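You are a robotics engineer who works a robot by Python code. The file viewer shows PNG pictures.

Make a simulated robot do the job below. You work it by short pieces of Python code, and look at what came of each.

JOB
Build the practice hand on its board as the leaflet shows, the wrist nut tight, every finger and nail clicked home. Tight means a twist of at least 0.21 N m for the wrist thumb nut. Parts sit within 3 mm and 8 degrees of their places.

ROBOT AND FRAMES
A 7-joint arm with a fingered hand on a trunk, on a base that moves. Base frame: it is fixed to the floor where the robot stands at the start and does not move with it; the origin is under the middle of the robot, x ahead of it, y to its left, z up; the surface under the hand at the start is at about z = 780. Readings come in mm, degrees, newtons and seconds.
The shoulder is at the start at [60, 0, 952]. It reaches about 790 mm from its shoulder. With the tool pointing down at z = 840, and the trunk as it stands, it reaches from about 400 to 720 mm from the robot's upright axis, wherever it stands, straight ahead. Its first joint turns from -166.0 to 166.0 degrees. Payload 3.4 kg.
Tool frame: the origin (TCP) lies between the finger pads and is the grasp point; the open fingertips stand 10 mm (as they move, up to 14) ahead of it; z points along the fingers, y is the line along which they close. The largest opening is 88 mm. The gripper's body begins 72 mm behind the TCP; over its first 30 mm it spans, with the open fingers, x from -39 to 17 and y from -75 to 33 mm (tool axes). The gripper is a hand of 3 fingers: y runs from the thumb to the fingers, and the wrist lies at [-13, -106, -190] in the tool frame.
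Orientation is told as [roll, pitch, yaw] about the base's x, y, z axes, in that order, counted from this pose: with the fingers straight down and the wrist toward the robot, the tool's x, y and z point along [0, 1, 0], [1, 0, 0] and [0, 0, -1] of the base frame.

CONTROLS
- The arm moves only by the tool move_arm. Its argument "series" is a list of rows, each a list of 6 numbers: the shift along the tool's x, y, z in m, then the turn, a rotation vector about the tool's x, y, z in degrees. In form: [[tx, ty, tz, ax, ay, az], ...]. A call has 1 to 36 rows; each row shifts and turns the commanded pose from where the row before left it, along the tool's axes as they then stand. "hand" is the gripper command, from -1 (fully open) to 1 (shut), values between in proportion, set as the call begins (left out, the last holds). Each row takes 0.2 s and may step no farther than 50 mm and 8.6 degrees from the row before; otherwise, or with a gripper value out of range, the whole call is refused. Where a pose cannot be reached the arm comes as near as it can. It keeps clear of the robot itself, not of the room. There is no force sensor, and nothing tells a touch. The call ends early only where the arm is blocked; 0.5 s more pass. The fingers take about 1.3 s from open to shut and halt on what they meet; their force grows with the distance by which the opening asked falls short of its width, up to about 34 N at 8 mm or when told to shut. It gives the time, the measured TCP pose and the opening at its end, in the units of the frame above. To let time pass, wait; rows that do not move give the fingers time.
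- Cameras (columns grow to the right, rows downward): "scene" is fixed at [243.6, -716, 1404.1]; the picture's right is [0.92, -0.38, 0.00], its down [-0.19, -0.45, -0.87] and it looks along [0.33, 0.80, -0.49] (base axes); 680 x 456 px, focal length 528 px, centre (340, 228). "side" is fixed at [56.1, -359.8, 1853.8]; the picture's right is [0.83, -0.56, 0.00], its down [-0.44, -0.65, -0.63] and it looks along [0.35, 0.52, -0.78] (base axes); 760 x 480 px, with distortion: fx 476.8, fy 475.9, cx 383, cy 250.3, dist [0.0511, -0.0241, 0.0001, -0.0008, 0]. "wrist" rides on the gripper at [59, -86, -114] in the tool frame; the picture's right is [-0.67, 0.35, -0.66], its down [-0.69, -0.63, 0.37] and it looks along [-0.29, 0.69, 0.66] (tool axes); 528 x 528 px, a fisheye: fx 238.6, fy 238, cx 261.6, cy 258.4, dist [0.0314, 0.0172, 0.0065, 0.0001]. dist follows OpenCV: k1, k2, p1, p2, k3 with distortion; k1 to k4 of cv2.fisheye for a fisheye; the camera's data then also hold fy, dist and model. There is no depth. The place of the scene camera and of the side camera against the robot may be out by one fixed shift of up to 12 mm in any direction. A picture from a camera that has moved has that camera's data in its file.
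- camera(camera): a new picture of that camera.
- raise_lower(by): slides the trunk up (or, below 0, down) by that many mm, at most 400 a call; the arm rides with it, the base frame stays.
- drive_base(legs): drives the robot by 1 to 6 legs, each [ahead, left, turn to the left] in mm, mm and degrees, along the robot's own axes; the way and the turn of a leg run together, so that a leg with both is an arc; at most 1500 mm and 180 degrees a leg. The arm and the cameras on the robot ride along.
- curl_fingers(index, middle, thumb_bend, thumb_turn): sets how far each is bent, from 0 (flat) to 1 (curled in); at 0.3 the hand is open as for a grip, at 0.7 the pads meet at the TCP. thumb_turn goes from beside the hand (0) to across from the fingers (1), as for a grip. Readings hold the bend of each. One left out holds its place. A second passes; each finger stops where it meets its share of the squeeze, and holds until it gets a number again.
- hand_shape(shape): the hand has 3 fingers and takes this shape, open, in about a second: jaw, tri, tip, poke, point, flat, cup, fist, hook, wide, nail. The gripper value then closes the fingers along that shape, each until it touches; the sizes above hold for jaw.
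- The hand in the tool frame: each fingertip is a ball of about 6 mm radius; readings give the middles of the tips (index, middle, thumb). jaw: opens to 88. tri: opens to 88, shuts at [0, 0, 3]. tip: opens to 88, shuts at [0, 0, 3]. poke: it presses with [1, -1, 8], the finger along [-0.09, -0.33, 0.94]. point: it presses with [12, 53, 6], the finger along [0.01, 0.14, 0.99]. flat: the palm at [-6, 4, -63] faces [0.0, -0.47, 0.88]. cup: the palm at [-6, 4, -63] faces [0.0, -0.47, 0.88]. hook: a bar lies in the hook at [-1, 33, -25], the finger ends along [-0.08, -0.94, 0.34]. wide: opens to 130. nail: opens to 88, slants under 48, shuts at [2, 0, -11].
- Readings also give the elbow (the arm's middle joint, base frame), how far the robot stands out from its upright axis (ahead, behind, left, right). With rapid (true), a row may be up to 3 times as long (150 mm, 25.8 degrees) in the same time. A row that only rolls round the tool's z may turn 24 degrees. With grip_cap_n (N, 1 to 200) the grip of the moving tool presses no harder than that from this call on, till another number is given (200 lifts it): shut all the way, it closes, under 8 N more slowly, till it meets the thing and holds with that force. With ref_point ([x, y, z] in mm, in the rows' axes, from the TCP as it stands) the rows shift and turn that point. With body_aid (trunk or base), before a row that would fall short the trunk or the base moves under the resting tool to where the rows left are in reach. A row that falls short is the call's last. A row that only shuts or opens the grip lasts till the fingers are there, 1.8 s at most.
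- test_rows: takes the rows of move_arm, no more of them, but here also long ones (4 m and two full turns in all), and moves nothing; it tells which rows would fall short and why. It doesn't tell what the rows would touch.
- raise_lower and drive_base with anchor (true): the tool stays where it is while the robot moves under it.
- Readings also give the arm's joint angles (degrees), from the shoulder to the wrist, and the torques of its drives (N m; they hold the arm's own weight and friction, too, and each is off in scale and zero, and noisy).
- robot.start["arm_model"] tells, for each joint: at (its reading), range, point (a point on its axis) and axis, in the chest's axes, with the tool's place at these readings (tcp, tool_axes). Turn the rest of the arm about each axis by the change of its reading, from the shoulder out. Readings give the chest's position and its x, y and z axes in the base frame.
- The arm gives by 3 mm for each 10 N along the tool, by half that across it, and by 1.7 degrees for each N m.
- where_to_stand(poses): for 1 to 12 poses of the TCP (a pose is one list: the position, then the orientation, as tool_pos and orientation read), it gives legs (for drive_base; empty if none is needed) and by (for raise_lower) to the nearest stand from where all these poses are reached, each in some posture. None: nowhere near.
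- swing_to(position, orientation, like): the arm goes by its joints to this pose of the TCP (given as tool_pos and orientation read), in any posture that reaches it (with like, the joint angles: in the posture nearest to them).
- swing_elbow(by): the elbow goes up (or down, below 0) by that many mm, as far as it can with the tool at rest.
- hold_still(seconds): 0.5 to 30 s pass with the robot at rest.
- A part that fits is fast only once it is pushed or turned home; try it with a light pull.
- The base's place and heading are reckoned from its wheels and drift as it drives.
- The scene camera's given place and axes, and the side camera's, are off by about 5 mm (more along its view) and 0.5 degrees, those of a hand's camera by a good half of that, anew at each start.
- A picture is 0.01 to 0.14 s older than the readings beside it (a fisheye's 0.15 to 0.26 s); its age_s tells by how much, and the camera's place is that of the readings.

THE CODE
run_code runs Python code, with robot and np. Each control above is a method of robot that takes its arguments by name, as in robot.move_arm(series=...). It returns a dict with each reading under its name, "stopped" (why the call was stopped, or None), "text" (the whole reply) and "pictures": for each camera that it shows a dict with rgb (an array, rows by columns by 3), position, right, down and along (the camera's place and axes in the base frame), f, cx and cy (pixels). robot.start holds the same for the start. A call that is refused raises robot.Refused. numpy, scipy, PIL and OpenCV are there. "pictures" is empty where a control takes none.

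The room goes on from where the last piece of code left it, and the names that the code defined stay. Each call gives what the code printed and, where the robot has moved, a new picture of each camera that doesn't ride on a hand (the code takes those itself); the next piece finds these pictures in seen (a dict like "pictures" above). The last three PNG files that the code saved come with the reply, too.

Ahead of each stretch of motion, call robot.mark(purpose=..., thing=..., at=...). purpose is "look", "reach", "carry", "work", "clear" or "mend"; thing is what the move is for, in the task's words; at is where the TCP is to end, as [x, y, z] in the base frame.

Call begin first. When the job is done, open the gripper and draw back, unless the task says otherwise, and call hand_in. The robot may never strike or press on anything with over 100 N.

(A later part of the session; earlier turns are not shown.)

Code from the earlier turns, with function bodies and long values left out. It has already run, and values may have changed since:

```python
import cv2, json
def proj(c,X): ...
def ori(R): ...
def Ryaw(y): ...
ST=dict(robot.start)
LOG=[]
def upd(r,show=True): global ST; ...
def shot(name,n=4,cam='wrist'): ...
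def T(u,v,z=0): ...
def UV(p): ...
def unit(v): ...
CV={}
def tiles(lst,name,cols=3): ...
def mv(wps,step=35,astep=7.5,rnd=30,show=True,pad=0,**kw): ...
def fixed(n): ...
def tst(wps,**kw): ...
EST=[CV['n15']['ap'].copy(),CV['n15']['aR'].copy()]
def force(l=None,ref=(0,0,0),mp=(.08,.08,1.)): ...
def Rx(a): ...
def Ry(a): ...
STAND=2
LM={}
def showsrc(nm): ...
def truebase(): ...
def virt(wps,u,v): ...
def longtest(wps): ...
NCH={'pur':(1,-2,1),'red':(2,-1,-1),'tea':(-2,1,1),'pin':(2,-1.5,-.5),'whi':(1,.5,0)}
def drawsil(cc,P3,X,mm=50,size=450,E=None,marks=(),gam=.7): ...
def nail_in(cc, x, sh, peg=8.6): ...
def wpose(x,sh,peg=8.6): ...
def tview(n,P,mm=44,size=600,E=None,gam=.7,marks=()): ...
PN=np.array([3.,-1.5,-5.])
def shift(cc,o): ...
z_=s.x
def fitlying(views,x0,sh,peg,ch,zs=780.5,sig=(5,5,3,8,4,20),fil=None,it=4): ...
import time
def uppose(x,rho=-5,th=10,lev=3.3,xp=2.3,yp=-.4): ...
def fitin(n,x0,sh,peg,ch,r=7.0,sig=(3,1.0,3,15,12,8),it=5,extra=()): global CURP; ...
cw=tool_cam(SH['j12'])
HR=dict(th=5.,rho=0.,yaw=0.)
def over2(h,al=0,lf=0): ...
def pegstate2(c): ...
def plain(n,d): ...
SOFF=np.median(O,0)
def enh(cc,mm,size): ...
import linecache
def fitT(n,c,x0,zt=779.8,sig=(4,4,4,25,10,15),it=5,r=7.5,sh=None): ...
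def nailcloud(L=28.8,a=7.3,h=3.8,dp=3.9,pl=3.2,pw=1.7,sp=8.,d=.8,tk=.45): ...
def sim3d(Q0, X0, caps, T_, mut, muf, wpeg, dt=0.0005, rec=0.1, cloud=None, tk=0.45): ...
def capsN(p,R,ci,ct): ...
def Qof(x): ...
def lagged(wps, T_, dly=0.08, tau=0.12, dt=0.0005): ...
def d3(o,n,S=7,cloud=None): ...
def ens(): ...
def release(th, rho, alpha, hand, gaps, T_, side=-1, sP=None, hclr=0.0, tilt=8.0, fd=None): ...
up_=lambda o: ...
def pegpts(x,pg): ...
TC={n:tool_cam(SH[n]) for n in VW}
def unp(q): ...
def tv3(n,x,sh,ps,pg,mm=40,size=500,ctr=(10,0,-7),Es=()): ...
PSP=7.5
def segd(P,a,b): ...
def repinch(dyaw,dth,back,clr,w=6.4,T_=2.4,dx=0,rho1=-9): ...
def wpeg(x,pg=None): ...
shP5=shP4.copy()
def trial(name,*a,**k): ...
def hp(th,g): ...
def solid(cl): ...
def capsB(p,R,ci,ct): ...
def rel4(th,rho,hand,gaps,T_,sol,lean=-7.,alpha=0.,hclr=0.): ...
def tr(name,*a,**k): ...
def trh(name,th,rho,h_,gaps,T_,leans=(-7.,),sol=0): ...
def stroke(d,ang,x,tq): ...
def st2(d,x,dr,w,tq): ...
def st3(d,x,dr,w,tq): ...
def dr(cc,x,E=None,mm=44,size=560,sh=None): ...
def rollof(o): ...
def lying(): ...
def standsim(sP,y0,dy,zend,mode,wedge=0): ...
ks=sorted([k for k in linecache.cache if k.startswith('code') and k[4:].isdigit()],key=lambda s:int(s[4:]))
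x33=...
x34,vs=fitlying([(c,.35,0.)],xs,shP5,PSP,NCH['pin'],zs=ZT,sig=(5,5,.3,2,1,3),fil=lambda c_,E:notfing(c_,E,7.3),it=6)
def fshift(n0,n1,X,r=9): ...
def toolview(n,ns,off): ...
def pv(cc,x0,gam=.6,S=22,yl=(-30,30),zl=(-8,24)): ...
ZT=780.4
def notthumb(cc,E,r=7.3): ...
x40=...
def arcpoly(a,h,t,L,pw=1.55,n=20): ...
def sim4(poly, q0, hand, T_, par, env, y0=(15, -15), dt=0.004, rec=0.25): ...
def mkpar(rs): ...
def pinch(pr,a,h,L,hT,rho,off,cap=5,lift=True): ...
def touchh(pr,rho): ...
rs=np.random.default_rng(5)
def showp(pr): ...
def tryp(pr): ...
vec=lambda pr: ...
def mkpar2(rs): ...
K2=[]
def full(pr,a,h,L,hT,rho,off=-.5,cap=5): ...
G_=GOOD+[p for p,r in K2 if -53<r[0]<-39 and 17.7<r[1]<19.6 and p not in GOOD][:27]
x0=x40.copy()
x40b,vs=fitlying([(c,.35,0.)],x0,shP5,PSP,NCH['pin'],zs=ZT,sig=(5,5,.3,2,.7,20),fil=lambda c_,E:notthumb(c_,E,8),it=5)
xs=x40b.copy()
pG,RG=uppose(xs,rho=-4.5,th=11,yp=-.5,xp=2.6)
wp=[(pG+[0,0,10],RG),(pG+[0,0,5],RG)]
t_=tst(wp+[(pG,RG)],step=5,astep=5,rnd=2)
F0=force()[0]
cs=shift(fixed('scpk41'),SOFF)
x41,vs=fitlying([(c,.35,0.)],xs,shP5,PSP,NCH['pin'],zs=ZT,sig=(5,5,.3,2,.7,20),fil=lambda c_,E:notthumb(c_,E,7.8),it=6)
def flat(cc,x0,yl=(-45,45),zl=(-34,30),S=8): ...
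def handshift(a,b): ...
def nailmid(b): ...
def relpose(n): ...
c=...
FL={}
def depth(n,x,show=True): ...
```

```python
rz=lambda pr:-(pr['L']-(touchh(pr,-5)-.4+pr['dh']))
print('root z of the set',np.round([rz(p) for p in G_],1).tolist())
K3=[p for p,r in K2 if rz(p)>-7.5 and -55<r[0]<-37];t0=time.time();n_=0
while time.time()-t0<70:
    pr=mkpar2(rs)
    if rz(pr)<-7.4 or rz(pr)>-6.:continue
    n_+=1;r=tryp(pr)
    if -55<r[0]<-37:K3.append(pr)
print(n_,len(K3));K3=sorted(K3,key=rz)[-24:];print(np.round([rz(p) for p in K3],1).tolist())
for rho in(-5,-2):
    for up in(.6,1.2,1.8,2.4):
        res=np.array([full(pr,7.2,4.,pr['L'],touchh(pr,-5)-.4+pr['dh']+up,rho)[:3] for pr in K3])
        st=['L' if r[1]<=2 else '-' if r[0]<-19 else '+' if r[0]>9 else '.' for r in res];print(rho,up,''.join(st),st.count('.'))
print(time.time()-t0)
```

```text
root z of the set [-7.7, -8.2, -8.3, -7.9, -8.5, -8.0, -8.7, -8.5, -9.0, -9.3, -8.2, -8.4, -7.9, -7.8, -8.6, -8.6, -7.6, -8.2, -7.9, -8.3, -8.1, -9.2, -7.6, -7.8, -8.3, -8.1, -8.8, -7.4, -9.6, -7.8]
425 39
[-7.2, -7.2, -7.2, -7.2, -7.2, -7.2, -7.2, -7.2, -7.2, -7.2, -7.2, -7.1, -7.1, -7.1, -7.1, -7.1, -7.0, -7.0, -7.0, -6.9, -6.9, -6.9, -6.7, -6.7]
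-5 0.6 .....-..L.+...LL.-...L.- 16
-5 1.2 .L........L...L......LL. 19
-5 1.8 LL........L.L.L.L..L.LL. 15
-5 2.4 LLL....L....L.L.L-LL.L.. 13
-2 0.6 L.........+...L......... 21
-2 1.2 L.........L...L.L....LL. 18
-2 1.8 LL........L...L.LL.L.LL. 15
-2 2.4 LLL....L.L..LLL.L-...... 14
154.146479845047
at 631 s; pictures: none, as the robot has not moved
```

```python
RG=Ryaw(283+x41[5]-270)@Ry(11)@Rx(-3.5);exh=unit(RG[:,0]*[1,1,0]);eyh=np.cross(exh,[0,0,1.])
pG=pG-1.5*exh-.5*eyh;pG[2]=778.2;print(eyh@RG[:,1],UV(pG))
robot.mark(purpose='reach',thing='pink nail',at=[float(v_) for v_ in pG])
mv([(pG+[0,0,2.2],RG),(pG,RG)],step=2.,rnd=1,pad=3)
shot('pk42',30);c=plain('pk42',np.array([-.6,1.5,-.2]));CURP=(c['ap'],c['aR']);print(ST['fingertips'],UV(EST[0]),(force()[0]-F0)[:3])
shot('scpk42',60,'scene');cs=shift(fixed('scpk42'),SOFF)
x42,vs=fitlying([(c,.35,0.)],x41,shP5,PSP,NCH['pin'],zs=ZT,sig=(5,5,.3,2,.7,3),fil=lambda c_,E:notthumb(c_,E,7.8),it=6);depth('pk42',x42)
print('thumb',fshift('pk41','pk42',[2,-13,-16],r=6),'index',fshift('pk41','pk42',[2,14,-8],r=6))
tiles([dr(c,x42,vs[0][1],mm=56,size=700),dr(cs,x42,mm=56,size=700)],'/tmp/a.png',2)
```

```text
0.9981347984218671 [ 524.44 -352.87  778.2 ]
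t 632.2 pos [590.0, -222.6, 779.4] ori [11.0, -3.7, -29.4] w 21.3 stop None 
  q [-32.3, 16.0, -19.7, 131.5, 92.5, -22.1, -39.1] base [136.3, -351.4, 12.0] trunk [-426.0, 164.0]
pk42 [ 524.92 -353.48  778.51]
[[1.9, 16.2, -11.9], [-7.7, -3.6, -39.5], [1.8, -16.9, -11.2]] [ 524.44 -352.87  778.2 ] [-0.02  0.11  0.52]
pose [ 525.36 -351.01  784.13    2.3    -9.43  -41.41] sd [0.17 0.22 0.26 1.11 0.64 0.91] rms [0.2]
pk42 hand shift [[-1.12, 0.25, 0.76], [-0.88, 0.75, 0.97]] 
   tip apparent z -24.12 mid y [ 1.21  0.88 -0.06 -0.61]
   root [ 3.18 -0.95 -5.18] z by tip -6.28, by middle -4.75
thumb (array([0.  , 0.07]), 0.88) index (array([0.  , 0.59]), 0.91)
at 632 s; pictures: scene, side, a.png
```

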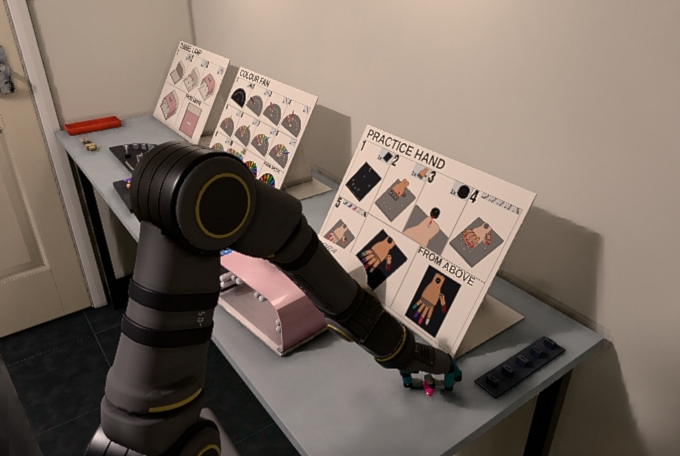

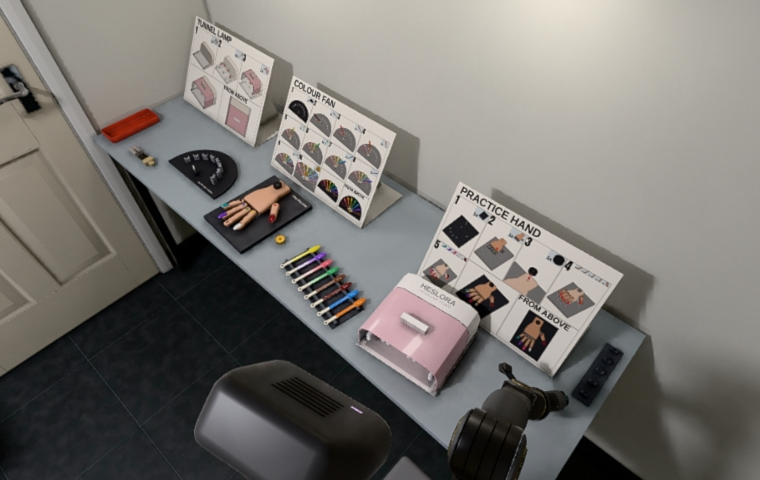

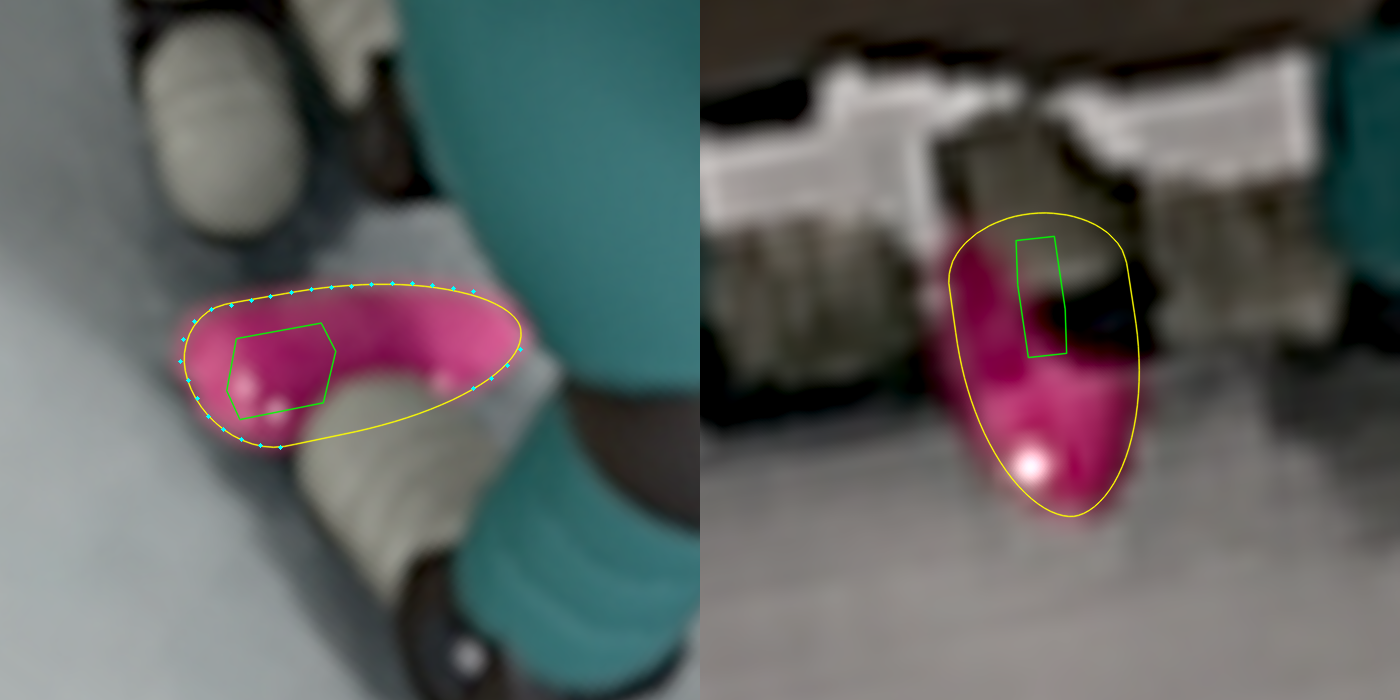

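```python
robot.mark(purpose='carry',thing='pink nail',at=[float(v_) for v_ in LM['sgrn'][1]])
upd(robot.move_arm(series=[[0.]*6],hand=1,grip_cap_n=5));print(ST['fingertips'],(force()[0]-F0)[:3])
shot('pk43',30);c=plain('pk43',np.array([-.6,1.5,-.2]));shot('scpk43',60,'scene');cs=shift(fixed('scpk43'),SOFF)
x43,P43,E43=fitin('pk43',[3.,-1.8,-5.8,-3,3,0],shP5,PSP,NCH['pin'],sig=(3,1.,1.5,15,12,8),it=6)
tiles([tview('pk43',P43,mm=50,size=700,E=E43),drawsil(cs,nail_in(c,x43,shP5,PSP),T(*x42[:3]),56,700,gam=.6)],'/tmp/a.png',2)
```

```text
t 633.7 pos [589.9, -222.7, 779.9] ori [11.0, -3.7, -29.4] w 7.9 stop None 
  q [-32.3, 15.9, -19.7, 131.5, 92.6, -22.2, -39.3] base [136.3, -351.4, 12.0] trunk [-426.0, 164.0]
[[3.5, 9.3, -9.8], [-7.6, -3.0, -45.1], [2.1, -12.1, -12.0]] [-2.45  0.55  1.44]
pk43 [ 524.14 -353.41  779.4 ]
pk43 in hand [ 5.04 -2.22 -7.01 -1.23  8.01 -4.63] sd [0.48 0.83 1.01 1.78 1.65 1.74] rms 0.31132857411831844
at 634 s; pictures: scene, side, a.png
```

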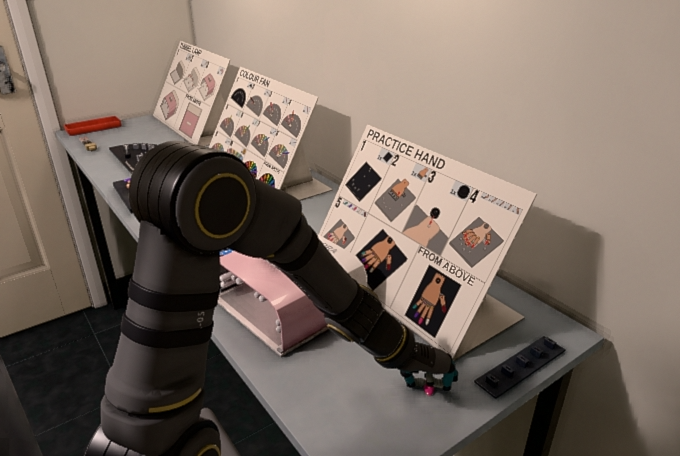

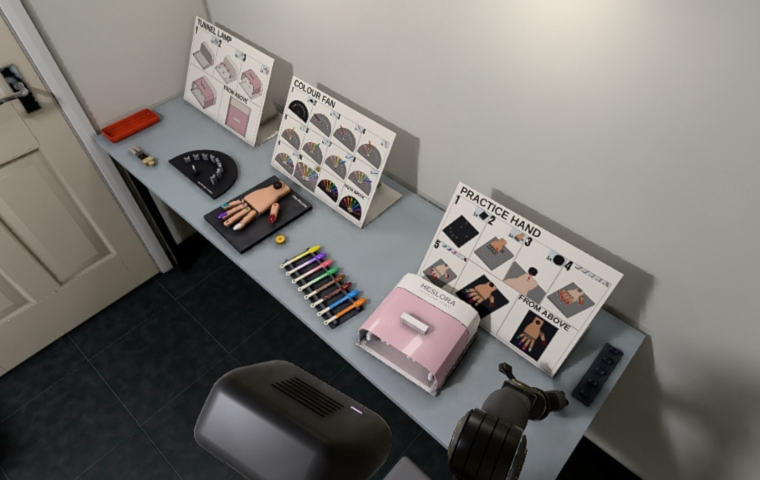

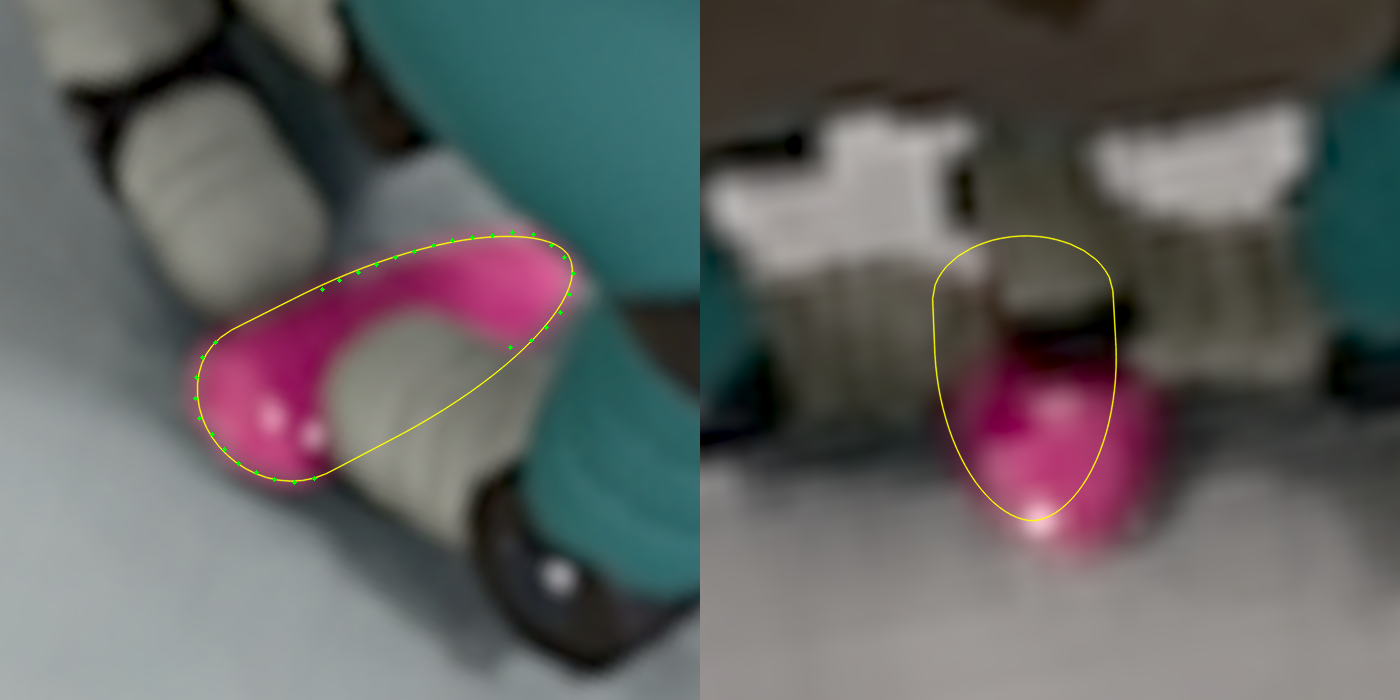

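```python
p_=EST[0].copy()
mv([(p_+[0,0,1.2],RG),(p_+[0,0,3],RG),(p_+[0,0,8],RG)],step=1.8,rnd=0,pad=2)
shot('pk44',40);c=plain('pk44',np.array([-.6,1.5,-.2]));shot('scpk44',80,'scene');cs=shift(fixed('scpk44'),SOFF);print(ST['fingertips'],(force()[0]-F0)[:3])
x44,P44,E44=fitin('pk44',[4.6,-1.6,-6.,-4,8,-3],shP5,PSP,NCH['pin'],sig=(3,1.,1.5,15,12,8),it=6)
tiles([tview('pk44',P44,mm=50,size=700,E=E44),drawsil(cs,nail_in(c,x44,shP5,PSP),T(*x42[:3])+[0,0,8],56,700,gam=.6)],'/tmp/a.png',2)
```

```text
t 635.5 pos [590.5, -221.3, 786.3] ori [11.0, -3.7, -29.4] w 7.6 stop None 
  q [-32.0, 14.4, -19.3, 131.5, 95.8, -22.7, -43.1] base [136.3, -351.4, 12.0] trunk [-426.0, 164.0]
pk44 [ 524.78 -352.1   786.31]
[[3.5, 9.3, -9.8], [-7.6, -2.6, -46.3], [1.5, -13.0, -10.7]] [-1.83  0.18  2.34]
pk44 in hand [ 5.09 -2.72 -7.12  1.29  7.79 -6.05] sd [0.56 0.97 1.19 1.89 1.83 1.88] rms 0.26340119919162996
at 636 s; pictures: scene, side, a.png
```

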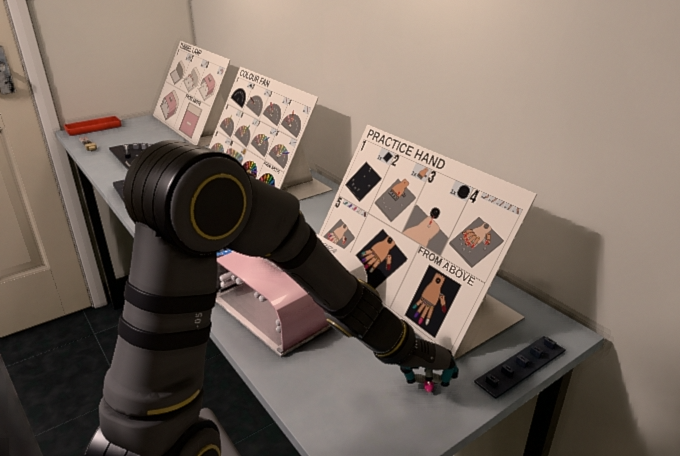

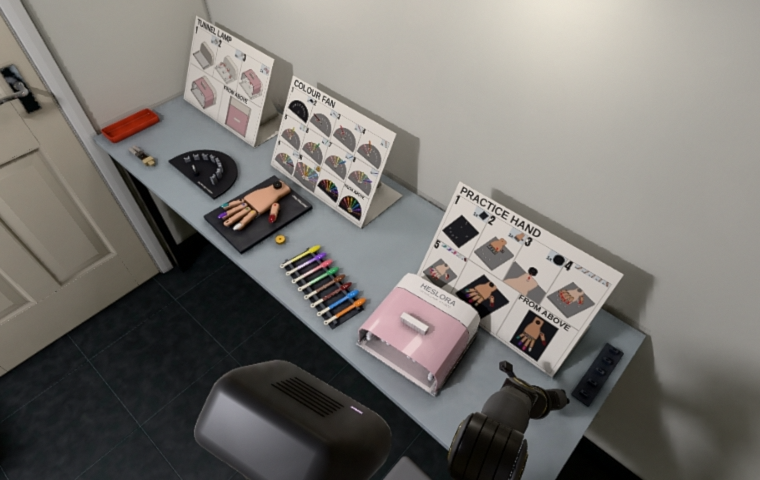

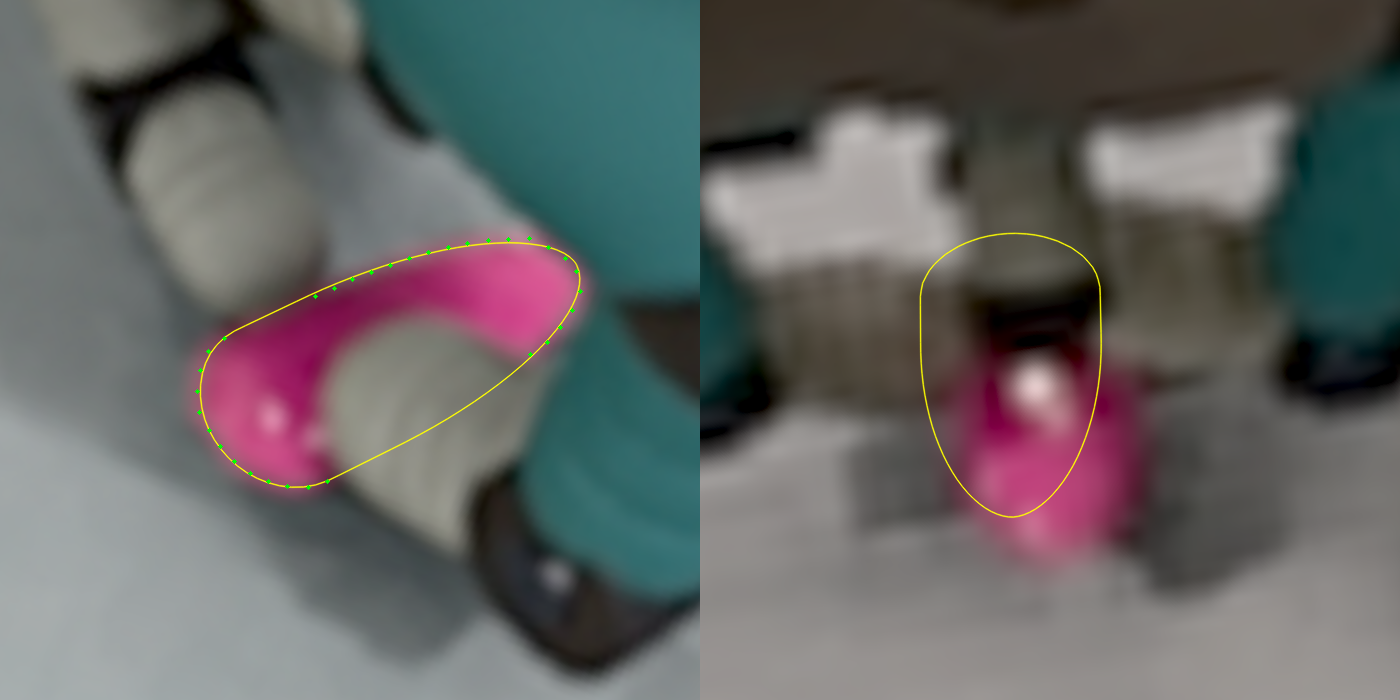

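```python
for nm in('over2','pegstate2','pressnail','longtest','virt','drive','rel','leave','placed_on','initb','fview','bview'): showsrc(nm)
print({k:np.round(v[1],1).tolist() for k,v in LM.items()},PN,ST['robot x, y, heading'],STAND)
fl={n:flat(toolview(n,'sc'+n,SOFF),2.,yl=(-60,60),zl=(-48,110)) for n in('pk42','pk43','pk44')}
def bodyshift(a,b):
    A,Y,Zz=a;B=b[0];o=[]
    for (y0,y1,z0,z1) in((-52,-10,34,80),(0,52,34,100),(-25,30,26,50)):
        i=(Zz>z0)&(Zz<z1);j=(Y>y0)&(Y<y1);i0,j0=np.argmax(i),np.argmax(j);Tm=np.log(A[i][:,j].clip(0)+10);W=np.log(B[i0-32:i0+i.sum()+32,j0-32:j0+j.sum()+32].clip(0)+10)
        m=cv2.matchTemplate(W,Tm,cv2.TM_CCOEFF_NORMED);k=np.unravel_index(m.argmax(),m.shape);o.append([(k[1]-32)/8,-(k[0]-32)/8,round(float(m.max()),2)])
    return np.array(o)
for n in('pk43','pk44'): print(n,bodyshift(fl['pk42'],fl[n]).tolist(),nailmid(fl[n]))
print('pk42',nailmid(fl['pk42']))
tiles([np.clip(255*(fl[n][0].clip(0)/255)**.6,0,255).astype(np.uint8)[300:] for n in('pk42','pk44')],'/tmp/a.png',2)
```

```text
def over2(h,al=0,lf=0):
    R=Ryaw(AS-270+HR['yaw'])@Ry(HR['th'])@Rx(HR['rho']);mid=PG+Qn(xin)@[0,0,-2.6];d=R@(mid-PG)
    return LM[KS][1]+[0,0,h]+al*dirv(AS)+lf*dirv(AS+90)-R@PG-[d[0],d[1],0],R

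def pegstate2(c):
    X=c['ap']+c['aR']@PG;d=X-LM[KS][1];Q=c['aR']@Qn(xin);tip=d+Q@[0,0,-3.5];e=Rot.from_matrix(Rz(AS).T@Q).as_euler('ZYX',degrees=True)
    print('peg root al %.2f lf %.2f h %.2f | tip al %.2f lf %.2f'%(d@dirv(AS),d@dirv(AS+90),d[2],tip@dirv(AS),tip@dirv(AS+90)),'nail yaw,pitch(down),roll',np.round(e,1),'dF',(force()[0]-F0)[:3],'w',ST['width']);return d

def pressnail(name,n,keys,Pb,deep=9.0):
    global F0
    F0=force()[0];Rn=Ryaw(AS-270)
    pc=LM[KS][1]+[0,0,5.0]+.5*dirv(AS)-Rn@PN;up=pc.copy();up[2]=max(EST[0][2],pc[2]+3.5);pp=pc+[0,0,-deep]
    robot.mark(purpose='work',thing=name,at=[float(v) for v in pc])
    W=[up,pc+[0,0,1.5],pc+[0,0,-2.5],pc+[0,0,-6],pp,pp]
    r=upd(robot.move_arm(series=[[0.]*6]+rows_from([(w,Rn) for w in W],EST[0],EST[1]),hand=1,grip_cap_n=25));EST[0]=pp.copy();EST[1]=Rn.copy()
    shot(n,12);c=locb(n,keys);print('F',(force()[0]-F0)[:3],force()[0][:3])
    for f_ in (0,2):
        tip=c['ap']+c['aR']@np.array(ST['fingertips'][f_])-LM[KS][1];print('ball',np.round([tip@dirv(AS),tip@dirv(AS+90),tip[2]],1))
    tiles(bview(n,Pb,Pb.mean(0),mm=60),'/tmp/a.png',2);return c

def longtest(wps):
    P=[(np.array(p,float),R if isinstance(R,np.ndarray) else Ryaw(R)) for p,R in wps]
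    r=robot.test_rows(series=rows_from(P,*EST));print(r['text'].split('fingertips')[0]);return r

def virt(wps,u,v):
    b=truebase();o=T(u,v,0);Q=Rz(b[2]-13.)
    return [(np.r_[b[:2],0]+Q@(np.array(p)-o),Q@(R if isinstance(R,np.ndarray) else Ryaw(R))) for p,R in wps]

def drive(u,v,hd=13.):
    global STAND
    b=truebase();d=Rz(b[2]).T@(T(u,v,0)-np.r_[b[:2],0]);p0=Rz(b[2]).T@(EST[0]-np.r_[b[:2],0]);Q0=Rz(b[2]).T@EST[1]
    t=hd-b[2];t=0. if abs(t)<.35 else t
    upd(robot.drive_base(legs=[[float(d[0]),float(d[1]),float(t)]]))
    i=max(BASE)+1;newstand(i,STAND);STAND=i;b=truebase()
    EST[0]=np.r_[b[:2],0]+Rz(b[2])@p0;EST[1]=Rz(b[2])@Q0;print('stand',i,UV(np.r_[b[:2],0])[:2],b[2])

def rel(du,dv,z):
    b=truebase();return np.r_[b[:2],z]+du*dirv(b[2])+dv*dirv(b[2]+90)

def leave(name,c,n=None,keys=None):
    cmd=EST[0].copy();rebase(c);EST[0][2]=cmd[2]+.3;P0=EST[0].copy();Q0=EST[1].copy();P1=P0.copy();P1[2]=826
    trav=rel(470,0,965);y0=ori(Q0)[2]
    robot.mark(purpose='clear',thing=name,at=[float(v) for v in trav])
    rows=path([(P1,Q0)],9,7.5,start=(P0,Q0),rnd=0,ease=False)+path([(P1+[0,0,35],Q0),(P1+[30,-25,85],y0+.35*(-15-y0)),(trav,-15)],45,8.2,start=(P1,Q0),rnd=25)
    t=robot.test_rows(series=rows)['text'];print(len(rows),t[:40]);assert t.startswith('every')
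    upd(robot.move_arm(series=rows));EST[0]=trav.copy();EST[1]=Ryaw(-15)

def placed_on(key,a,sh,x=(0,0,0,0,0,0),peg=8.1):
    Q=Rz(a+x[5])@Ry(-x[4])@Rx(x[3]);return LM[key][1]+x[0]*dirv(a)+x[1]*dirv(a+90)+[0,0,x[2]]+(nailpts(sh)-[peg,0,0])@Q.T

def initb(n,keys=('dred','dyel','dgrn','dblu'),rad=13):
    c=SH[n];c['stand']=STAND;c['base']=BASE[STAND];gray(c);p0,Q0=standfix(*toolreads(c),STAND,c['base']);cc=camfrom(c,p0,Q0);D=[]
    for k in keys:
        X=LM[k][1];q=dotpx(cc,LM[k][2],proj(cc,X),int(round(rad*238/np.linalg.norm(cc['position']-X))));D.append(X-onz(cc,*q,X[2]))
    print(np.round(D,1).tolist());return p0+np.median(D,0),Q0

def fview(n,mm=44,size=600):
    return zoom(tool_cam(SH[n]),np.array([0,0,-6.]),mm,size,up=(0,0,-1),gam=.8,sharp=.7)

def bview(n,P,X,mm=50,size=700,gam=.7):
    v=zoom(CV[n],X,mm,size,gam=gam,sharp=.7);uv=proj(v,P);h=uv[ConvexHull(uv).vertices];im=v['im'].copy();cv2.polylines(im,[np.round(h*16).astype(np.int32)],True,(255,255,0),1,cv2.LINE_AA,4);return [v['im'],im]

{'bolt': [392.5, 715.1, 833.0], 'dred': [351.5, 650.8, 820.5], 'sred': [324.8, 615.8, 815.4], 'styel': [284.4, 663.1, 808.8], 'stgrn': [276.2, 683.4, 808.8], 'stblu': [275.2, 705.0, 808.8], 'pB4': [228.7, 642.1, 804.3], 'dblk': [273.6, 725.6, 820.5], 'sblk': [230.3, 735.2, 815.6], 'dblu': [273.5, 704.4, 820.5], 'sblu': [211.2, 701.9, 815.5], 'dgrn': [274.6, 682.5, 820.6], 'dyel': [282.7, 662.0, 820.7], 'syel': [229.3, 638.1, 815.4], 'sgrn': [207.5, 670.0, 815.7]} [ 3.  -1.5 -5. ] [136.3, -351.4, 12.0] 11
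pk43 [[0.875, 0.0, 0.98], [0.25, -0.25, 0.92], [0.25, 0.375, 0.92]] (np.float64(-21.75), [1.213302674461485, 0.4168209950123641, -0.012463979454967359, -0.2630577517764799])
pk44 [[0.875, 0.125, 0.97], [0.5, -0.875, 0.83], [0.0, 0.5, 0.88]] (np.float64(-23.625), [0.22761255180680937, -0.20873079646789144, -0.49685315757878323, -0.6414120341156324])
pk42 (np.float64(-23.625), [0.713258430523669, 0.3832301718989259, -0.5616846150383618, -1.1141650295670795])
at 636 s; pictures: a.png
```

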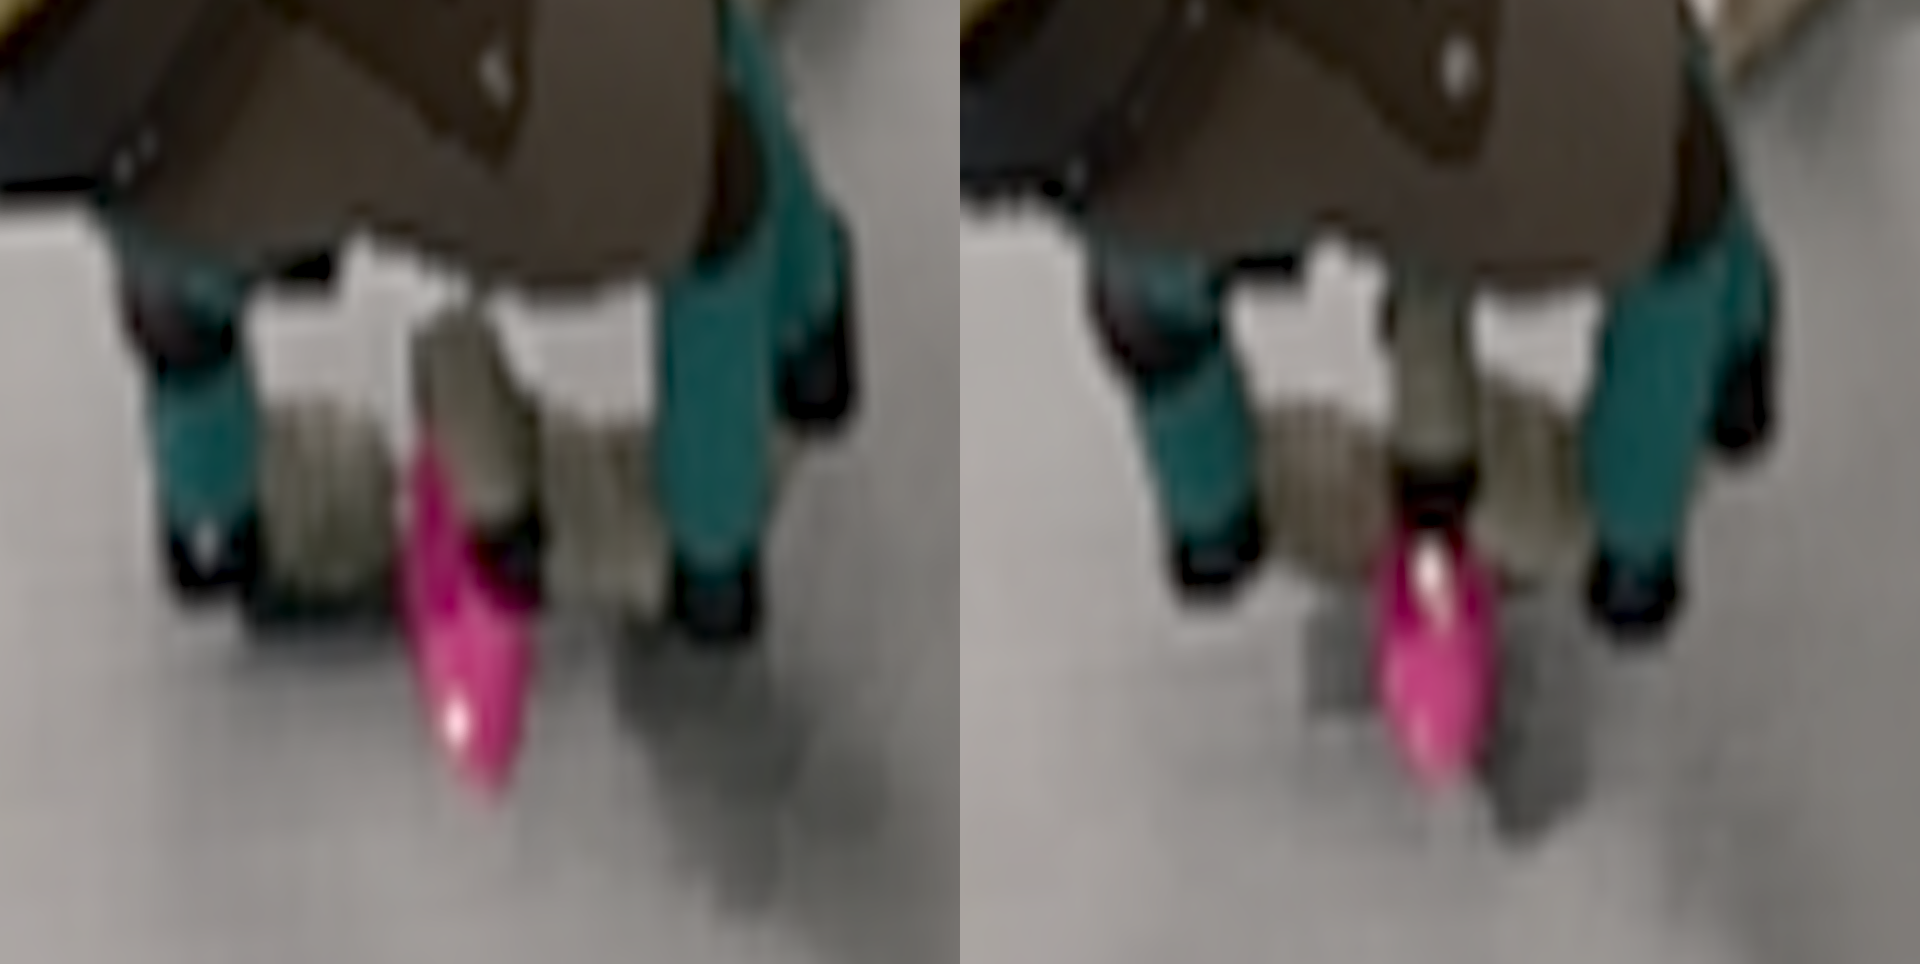

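```python
x44b,P44,E44=fitin('pk44',[3.8,-.8,-4.7,1,4,-3.],shP5,PSP,NCH['pin'],sig=(3,.25,1.,15,5,1.2),it=6)
xin=x44b.copy();PG=xin[:3].copy();Pn=nail_in(cw,xin,shP5,PSP);KS,AS='sgrn',190.5;HR.update(th=float(xin[4]),rho=2.5,yaw=-float(xin[5]))
pB,RB=over2(17);pegstate2({'ap':pB,'aR':RB})
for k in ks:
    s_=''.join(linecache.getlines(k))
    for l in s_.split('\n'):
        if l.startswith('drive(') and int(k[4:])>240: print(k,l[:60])
P0=EST[0].copy()
wp=[(P0+[0,0,25],RG),(T(515,-345,965),Ryaw(-35))]
for vv in(440,455,470):
    r=longtest(wp+virt([(T(70+475,vv+53,965),-35),(pB+[25,-30,55],Ryaw(-60)),(pB,RB),(pB-[0,0,17],RB)],70,vv))
print(UV(truebase()*[1,1,0]),truebase(),[ (round(l['time_s']),np.round(l['joint angles']).tolist()) for l in LOG if 395<l['time_s']<540 and abs(l['tool_pos'][2]-965)<6][-8:])
tiles([tview('pk44',Pn,mm=44,size=600,E=E44)],'/tmp/a.png',1)
```

```text
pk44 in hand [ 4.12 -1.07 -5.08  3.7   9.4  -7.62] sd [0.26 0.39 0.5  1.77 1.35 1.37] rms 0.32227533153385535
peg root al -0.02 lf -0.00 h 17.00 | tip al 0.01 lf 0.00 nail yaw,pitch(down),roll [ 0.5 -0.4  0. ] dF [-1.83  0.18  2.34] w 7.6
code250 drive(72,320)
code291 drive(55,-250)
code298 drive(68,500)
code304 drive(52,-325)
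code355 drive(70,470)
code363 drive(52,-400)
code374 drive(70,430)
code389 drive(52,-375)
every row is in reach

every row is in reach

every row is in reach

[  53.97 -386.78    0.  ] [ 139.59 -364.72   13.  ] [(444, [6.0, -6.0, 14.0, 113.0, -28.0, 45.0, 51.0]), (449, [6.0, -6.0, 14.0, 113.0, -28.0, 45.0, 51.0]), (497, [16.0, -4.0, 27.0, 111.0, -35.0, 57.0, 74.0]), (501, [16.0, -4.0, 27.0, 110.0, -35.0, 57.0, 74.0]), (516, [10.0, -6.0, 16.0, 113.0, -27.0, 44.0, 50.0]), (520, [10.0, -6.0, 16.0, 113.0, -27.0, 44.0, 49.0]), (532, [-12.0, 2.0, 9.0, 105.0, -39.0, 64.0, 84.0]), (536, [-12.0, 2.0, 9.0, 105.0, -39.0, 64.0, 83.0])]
at 636 s; pictures: scene, side, a.png
```

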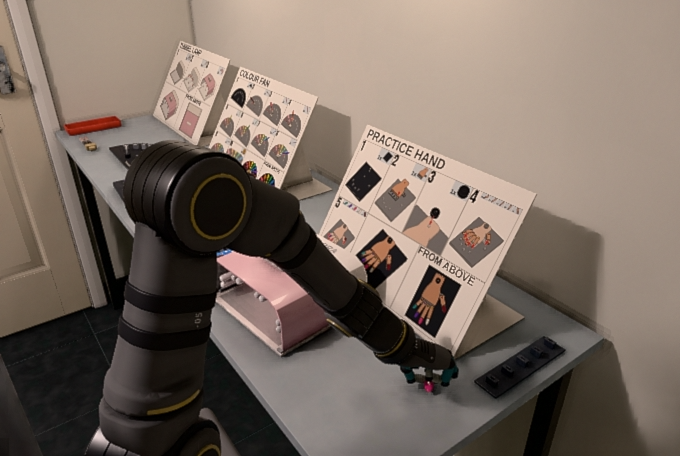

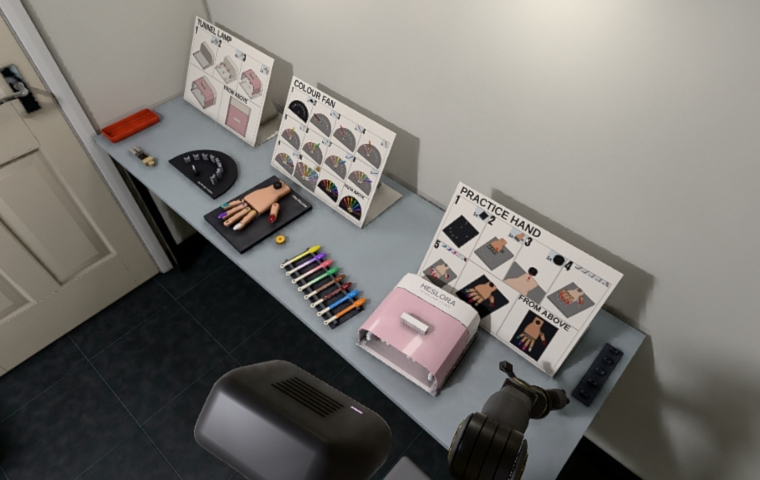

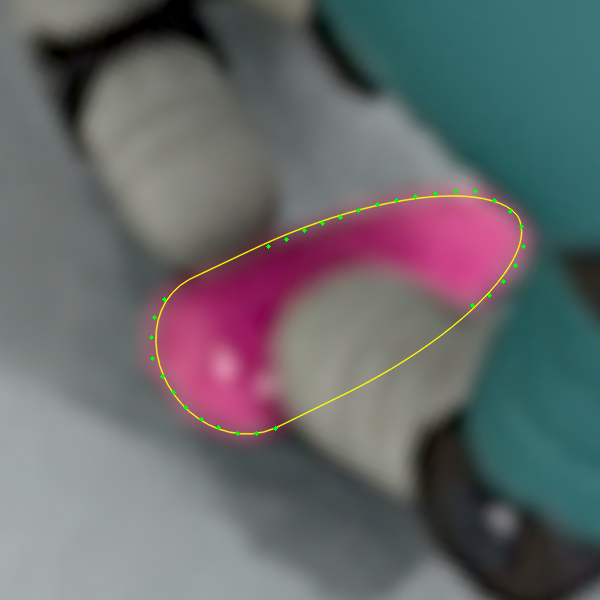

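```python
import linecache
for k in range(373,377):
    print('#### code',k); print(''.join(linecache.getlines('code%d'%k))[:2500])
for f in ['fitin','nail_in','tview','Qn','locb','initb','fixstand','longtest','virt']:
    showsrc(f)
print(xin,PG,HR,KS,AS,EST[0],UV(EST[0]),ST['width'],PN)
```

```text
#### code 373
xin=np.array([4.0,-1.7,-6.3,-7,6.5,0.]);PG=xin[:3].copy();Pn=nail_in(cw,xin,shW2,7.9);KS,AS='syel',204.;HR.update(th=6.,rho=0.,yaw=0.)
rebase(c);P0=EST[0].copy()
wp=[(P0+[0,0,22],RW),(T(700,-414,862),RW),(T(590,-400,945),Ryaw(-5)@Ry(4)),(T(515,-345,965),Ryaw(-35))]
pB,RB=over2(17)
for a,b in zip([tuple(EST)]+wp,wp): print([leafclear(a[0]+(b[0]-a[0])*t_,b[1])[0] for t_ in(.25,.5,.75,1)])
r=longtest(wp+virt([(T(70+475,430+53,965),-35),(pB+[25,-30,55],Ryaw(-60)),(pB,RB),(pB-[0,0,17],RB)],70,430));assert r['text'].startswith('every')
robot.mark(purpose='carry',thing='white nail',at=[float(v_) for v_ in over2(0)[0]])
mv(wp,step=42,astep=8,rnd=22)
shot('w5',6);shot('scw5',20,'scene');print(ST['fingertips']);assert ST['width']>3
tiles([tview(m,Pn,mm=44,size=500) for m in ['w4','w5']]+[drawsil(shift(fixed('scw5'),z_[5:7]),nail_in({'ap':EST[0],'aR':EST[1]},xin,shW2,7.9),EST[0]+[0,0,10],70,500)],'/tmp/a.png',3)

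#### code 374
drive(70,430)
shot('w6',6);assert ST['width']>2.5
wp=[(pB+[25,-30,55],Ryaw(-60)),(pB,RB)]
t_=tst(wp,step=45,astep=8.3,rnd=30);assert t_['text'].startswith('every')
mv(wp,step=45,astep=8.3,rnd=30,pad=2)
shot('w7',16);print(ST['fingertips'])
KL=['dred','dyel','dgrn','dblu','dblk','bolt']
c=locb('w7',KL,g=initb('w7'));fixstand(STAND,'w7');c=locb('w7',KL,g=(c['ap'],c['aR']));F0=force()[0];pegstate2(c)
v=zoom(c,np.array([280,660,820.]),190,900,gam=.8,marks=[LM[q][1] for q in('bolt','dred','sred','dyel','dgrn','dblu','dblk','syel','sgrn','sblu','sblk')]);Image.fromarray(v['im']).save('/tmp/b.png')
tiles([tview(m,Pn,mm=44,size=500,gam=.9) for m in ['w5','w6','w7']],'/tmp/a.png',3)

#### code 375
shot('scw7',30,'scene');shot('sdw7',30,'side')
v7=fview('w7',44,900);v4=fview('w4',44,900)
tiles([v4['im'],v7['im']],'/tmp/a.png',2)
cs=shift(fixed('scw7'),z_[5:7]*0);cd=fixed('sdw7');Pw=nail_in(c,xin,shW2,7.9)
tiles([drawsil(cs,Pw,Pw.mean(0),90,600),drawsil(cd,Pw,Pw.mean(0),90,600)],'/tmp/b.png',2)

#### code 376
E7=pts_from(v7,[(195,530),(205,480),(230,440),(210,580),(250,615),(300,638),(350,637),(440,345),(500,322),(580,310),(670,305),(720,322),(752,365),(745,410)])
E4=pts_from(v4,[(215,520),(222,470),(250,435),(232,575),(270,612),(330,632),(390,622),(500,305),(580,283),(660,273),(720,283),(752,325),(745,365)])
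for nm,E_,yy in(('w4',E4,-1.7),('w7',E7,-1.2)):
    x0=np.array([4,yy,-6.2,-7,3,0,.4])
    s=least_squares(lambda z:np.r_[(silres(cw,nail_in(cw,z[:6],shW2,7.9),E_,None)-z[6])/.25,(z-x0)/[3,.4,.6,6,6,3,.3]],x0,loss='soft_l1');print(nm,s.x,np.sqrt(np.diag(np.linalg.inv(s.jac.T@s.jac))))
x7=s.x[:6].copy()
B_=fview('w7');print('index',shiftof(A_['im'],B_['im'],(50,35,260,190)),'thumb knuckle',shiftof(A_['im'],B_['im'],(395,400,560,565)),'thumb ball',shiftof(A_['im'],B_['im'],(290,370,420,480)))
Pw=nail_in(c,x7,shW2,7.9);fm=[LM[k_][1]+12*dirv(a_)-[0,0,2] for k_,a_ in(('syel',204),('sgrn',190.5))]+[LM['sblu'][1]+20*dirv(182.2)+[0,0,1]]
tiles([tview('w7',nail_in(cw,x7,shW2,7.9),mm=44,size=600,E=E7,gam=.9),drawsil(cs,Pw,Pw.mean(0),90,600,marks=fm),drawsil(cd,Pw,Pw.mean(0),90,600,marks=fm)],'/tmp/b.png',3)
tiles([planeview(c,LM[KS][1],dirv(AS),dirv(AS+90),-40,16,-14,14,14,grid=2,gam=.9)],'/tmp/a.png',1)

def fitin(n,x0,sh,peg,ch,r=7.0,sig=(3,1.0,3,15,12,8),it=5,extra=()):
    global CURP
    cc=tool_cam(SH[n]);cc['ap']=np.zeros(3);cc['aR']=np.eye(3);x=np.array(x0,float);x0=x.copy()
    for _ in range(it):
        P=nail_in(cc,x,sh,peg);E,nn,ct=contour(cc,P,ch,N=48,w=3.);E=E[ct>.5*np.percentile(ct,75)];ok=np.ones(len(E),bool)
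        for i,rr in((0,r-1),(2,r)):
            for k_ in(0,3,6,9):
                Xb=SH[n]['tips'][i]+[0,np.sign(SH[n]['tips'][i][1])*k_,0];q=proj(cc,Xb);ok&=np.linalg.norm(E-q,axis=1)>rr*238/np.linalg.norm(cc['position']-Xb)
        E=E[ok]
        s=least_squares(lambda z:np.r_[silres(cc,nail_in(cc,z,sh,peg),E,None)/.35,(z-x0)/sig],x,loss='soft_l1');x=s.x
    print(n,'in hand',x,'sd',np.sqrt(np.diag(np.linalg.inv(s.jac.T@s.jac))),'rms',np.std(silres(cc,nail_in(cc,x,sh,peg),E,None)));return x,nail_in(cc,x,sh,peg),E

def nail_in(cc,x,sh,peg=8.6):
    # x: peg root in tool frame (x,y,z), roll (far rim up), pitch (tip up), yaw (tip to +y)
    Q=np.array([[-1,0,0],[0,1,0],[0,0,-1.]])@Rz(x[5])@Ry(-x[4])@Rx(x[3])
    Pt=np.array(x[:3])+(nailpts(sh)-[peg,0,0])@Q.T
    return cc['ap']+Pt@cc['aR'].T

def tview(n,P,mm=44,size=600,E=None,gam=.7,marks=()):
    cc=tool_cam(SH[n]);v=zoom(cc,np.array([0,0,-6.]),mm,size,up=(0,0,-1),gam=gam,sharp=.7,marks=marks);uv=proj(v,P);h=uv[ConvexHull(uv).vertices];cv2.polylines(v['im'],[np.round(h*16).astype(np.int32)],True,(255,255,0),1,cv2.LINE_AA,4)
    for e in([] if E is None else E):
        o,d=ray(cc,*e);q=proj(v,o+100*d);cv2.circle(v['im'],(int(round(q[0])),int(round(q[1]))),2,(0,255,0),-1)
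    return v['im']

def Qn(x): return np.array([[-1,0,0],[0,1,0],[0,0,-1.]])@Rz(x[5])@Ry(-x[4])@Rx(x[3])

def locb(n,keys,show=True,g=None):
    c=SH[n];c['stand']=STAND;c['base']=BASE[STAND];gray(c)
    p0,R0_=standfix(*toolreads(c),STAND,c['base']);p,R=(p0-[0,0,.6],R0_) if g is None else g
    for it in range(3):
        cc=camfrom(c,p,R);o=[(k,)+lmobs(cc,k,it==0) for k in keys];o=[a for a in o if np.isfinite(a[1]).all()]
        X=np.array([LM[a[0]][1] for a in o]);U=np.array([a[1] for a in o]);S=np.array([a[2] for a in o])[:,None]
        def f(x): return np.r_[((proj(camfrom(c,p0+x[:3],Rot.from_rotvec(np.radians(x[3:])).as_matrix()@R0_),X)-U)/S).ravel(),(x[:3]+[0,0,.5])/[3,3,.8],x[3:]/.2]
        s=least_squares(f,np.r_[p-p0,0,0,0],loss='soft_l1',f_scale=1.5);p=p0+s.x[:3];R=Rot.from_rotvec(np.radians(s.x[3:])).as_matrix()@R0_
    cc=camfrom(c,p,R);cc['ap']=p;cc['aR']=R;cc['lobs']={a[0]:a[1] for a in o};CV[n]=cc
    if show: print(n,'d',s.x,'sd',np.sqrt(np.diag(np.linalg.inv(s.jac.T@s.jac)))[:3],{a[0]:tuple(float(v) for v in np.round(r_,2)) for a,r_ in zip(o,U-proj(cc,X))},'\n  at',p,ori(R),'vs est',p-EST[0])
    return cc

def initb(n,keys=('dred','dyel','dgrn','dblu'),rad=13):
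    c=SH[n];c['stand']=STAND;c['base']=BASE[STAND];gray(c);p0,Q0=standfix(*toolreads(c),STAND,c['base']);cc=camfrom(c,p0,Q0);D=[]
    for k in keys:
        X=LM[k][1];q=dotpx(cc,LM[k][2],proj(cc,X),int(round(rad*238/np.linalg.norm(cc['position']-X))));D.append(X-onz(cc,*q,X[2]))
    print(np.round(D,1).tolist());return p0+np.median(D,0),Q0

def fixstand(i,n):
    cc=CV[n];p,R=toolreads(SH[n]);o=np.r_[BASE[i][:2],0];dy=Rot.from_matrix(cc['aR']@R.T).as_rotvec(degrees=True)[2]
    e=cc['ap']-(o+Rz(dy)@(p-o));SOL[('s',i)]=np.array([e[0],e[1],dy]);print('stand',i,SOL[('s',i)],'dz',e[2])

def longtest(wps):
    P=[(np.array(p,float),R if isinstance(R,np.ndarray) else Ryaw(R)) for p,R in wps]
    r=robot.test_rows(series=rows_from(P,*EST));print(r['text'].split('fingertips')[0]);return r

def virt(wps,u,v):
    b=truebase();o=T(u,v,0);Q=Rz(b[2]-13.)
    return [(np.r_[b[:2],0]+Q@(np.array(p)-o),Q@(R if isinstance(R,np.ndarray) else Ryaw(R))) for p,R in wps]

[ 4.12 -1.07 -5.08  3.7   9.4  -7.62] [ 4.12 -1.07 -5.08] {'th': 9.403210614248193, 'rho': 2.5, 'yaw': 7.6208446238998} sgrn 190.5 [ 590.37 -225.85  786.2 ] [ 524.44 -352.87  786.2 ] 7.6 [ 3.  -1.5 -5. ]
at 636 s; pictures: none, as the robot has not moved
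```

```python
xin=np.array([4.0,-.7,-4.8,2,6,-4.5]);PG=xin[:3].copy();Pn=nail_in(cw,xin,shP5,PSP);KS,AS='sgrn',190.5;HR.update(th=5.5,rho=2.5,yaw=4.5)
P0=EST[0].copy()
wp=[(P0+[0,0,25],RG),(T(515,-345,965),Ryaw(-35))]
pB,RB=over2(17)
r=longtest(wp+virt([(T(70+461,455+42,965),-35),(pB+[25,-30,55],Ryaw(-60)),(pB,RB),(pB-[0,0,17],RB)],70,455));assert r['text'].startswith('every')
robot.mark(purpose='carry',thing='pink nail',at=[float(v_) for v_ in over2(0)[0]])
mv(wp,step=42,astep=8,rnd=22)
shot('pk45',8);shot('scp45',20,'scene');print(ST['fingertips'],ST['width'])
tiles([tview(m,Pn,mm=44,size=500) for m in ['pk44','pk45']]+[drawsil(shift(fixed('scp45'),z_[5:7]),nail_in({'ap':EST[0],'aR':EST[1]},xin,shP5,PSP),EST[0]+[0,0,10],70,500)],'/tmp/a.png',3)
```

```text
every row is in reach

t 638.0 pos [578.9, -216.2, 964.4] ori [0.2, -0.1, -36.2] w 4.9 stop None 
  q [-30.2, -0.3, -11.8, 107.5, 141.2, -62.4, -97.7] base [136.3, -351.4, 12.0] trunk [-426.0, 164.0]
[[2.2, 5.5, -10.3], [-7.4, -1.8, -47.4], [2.6, -11.4, -12.4]] 4.9
at 638 s; pictures: scene, side, a.png
```

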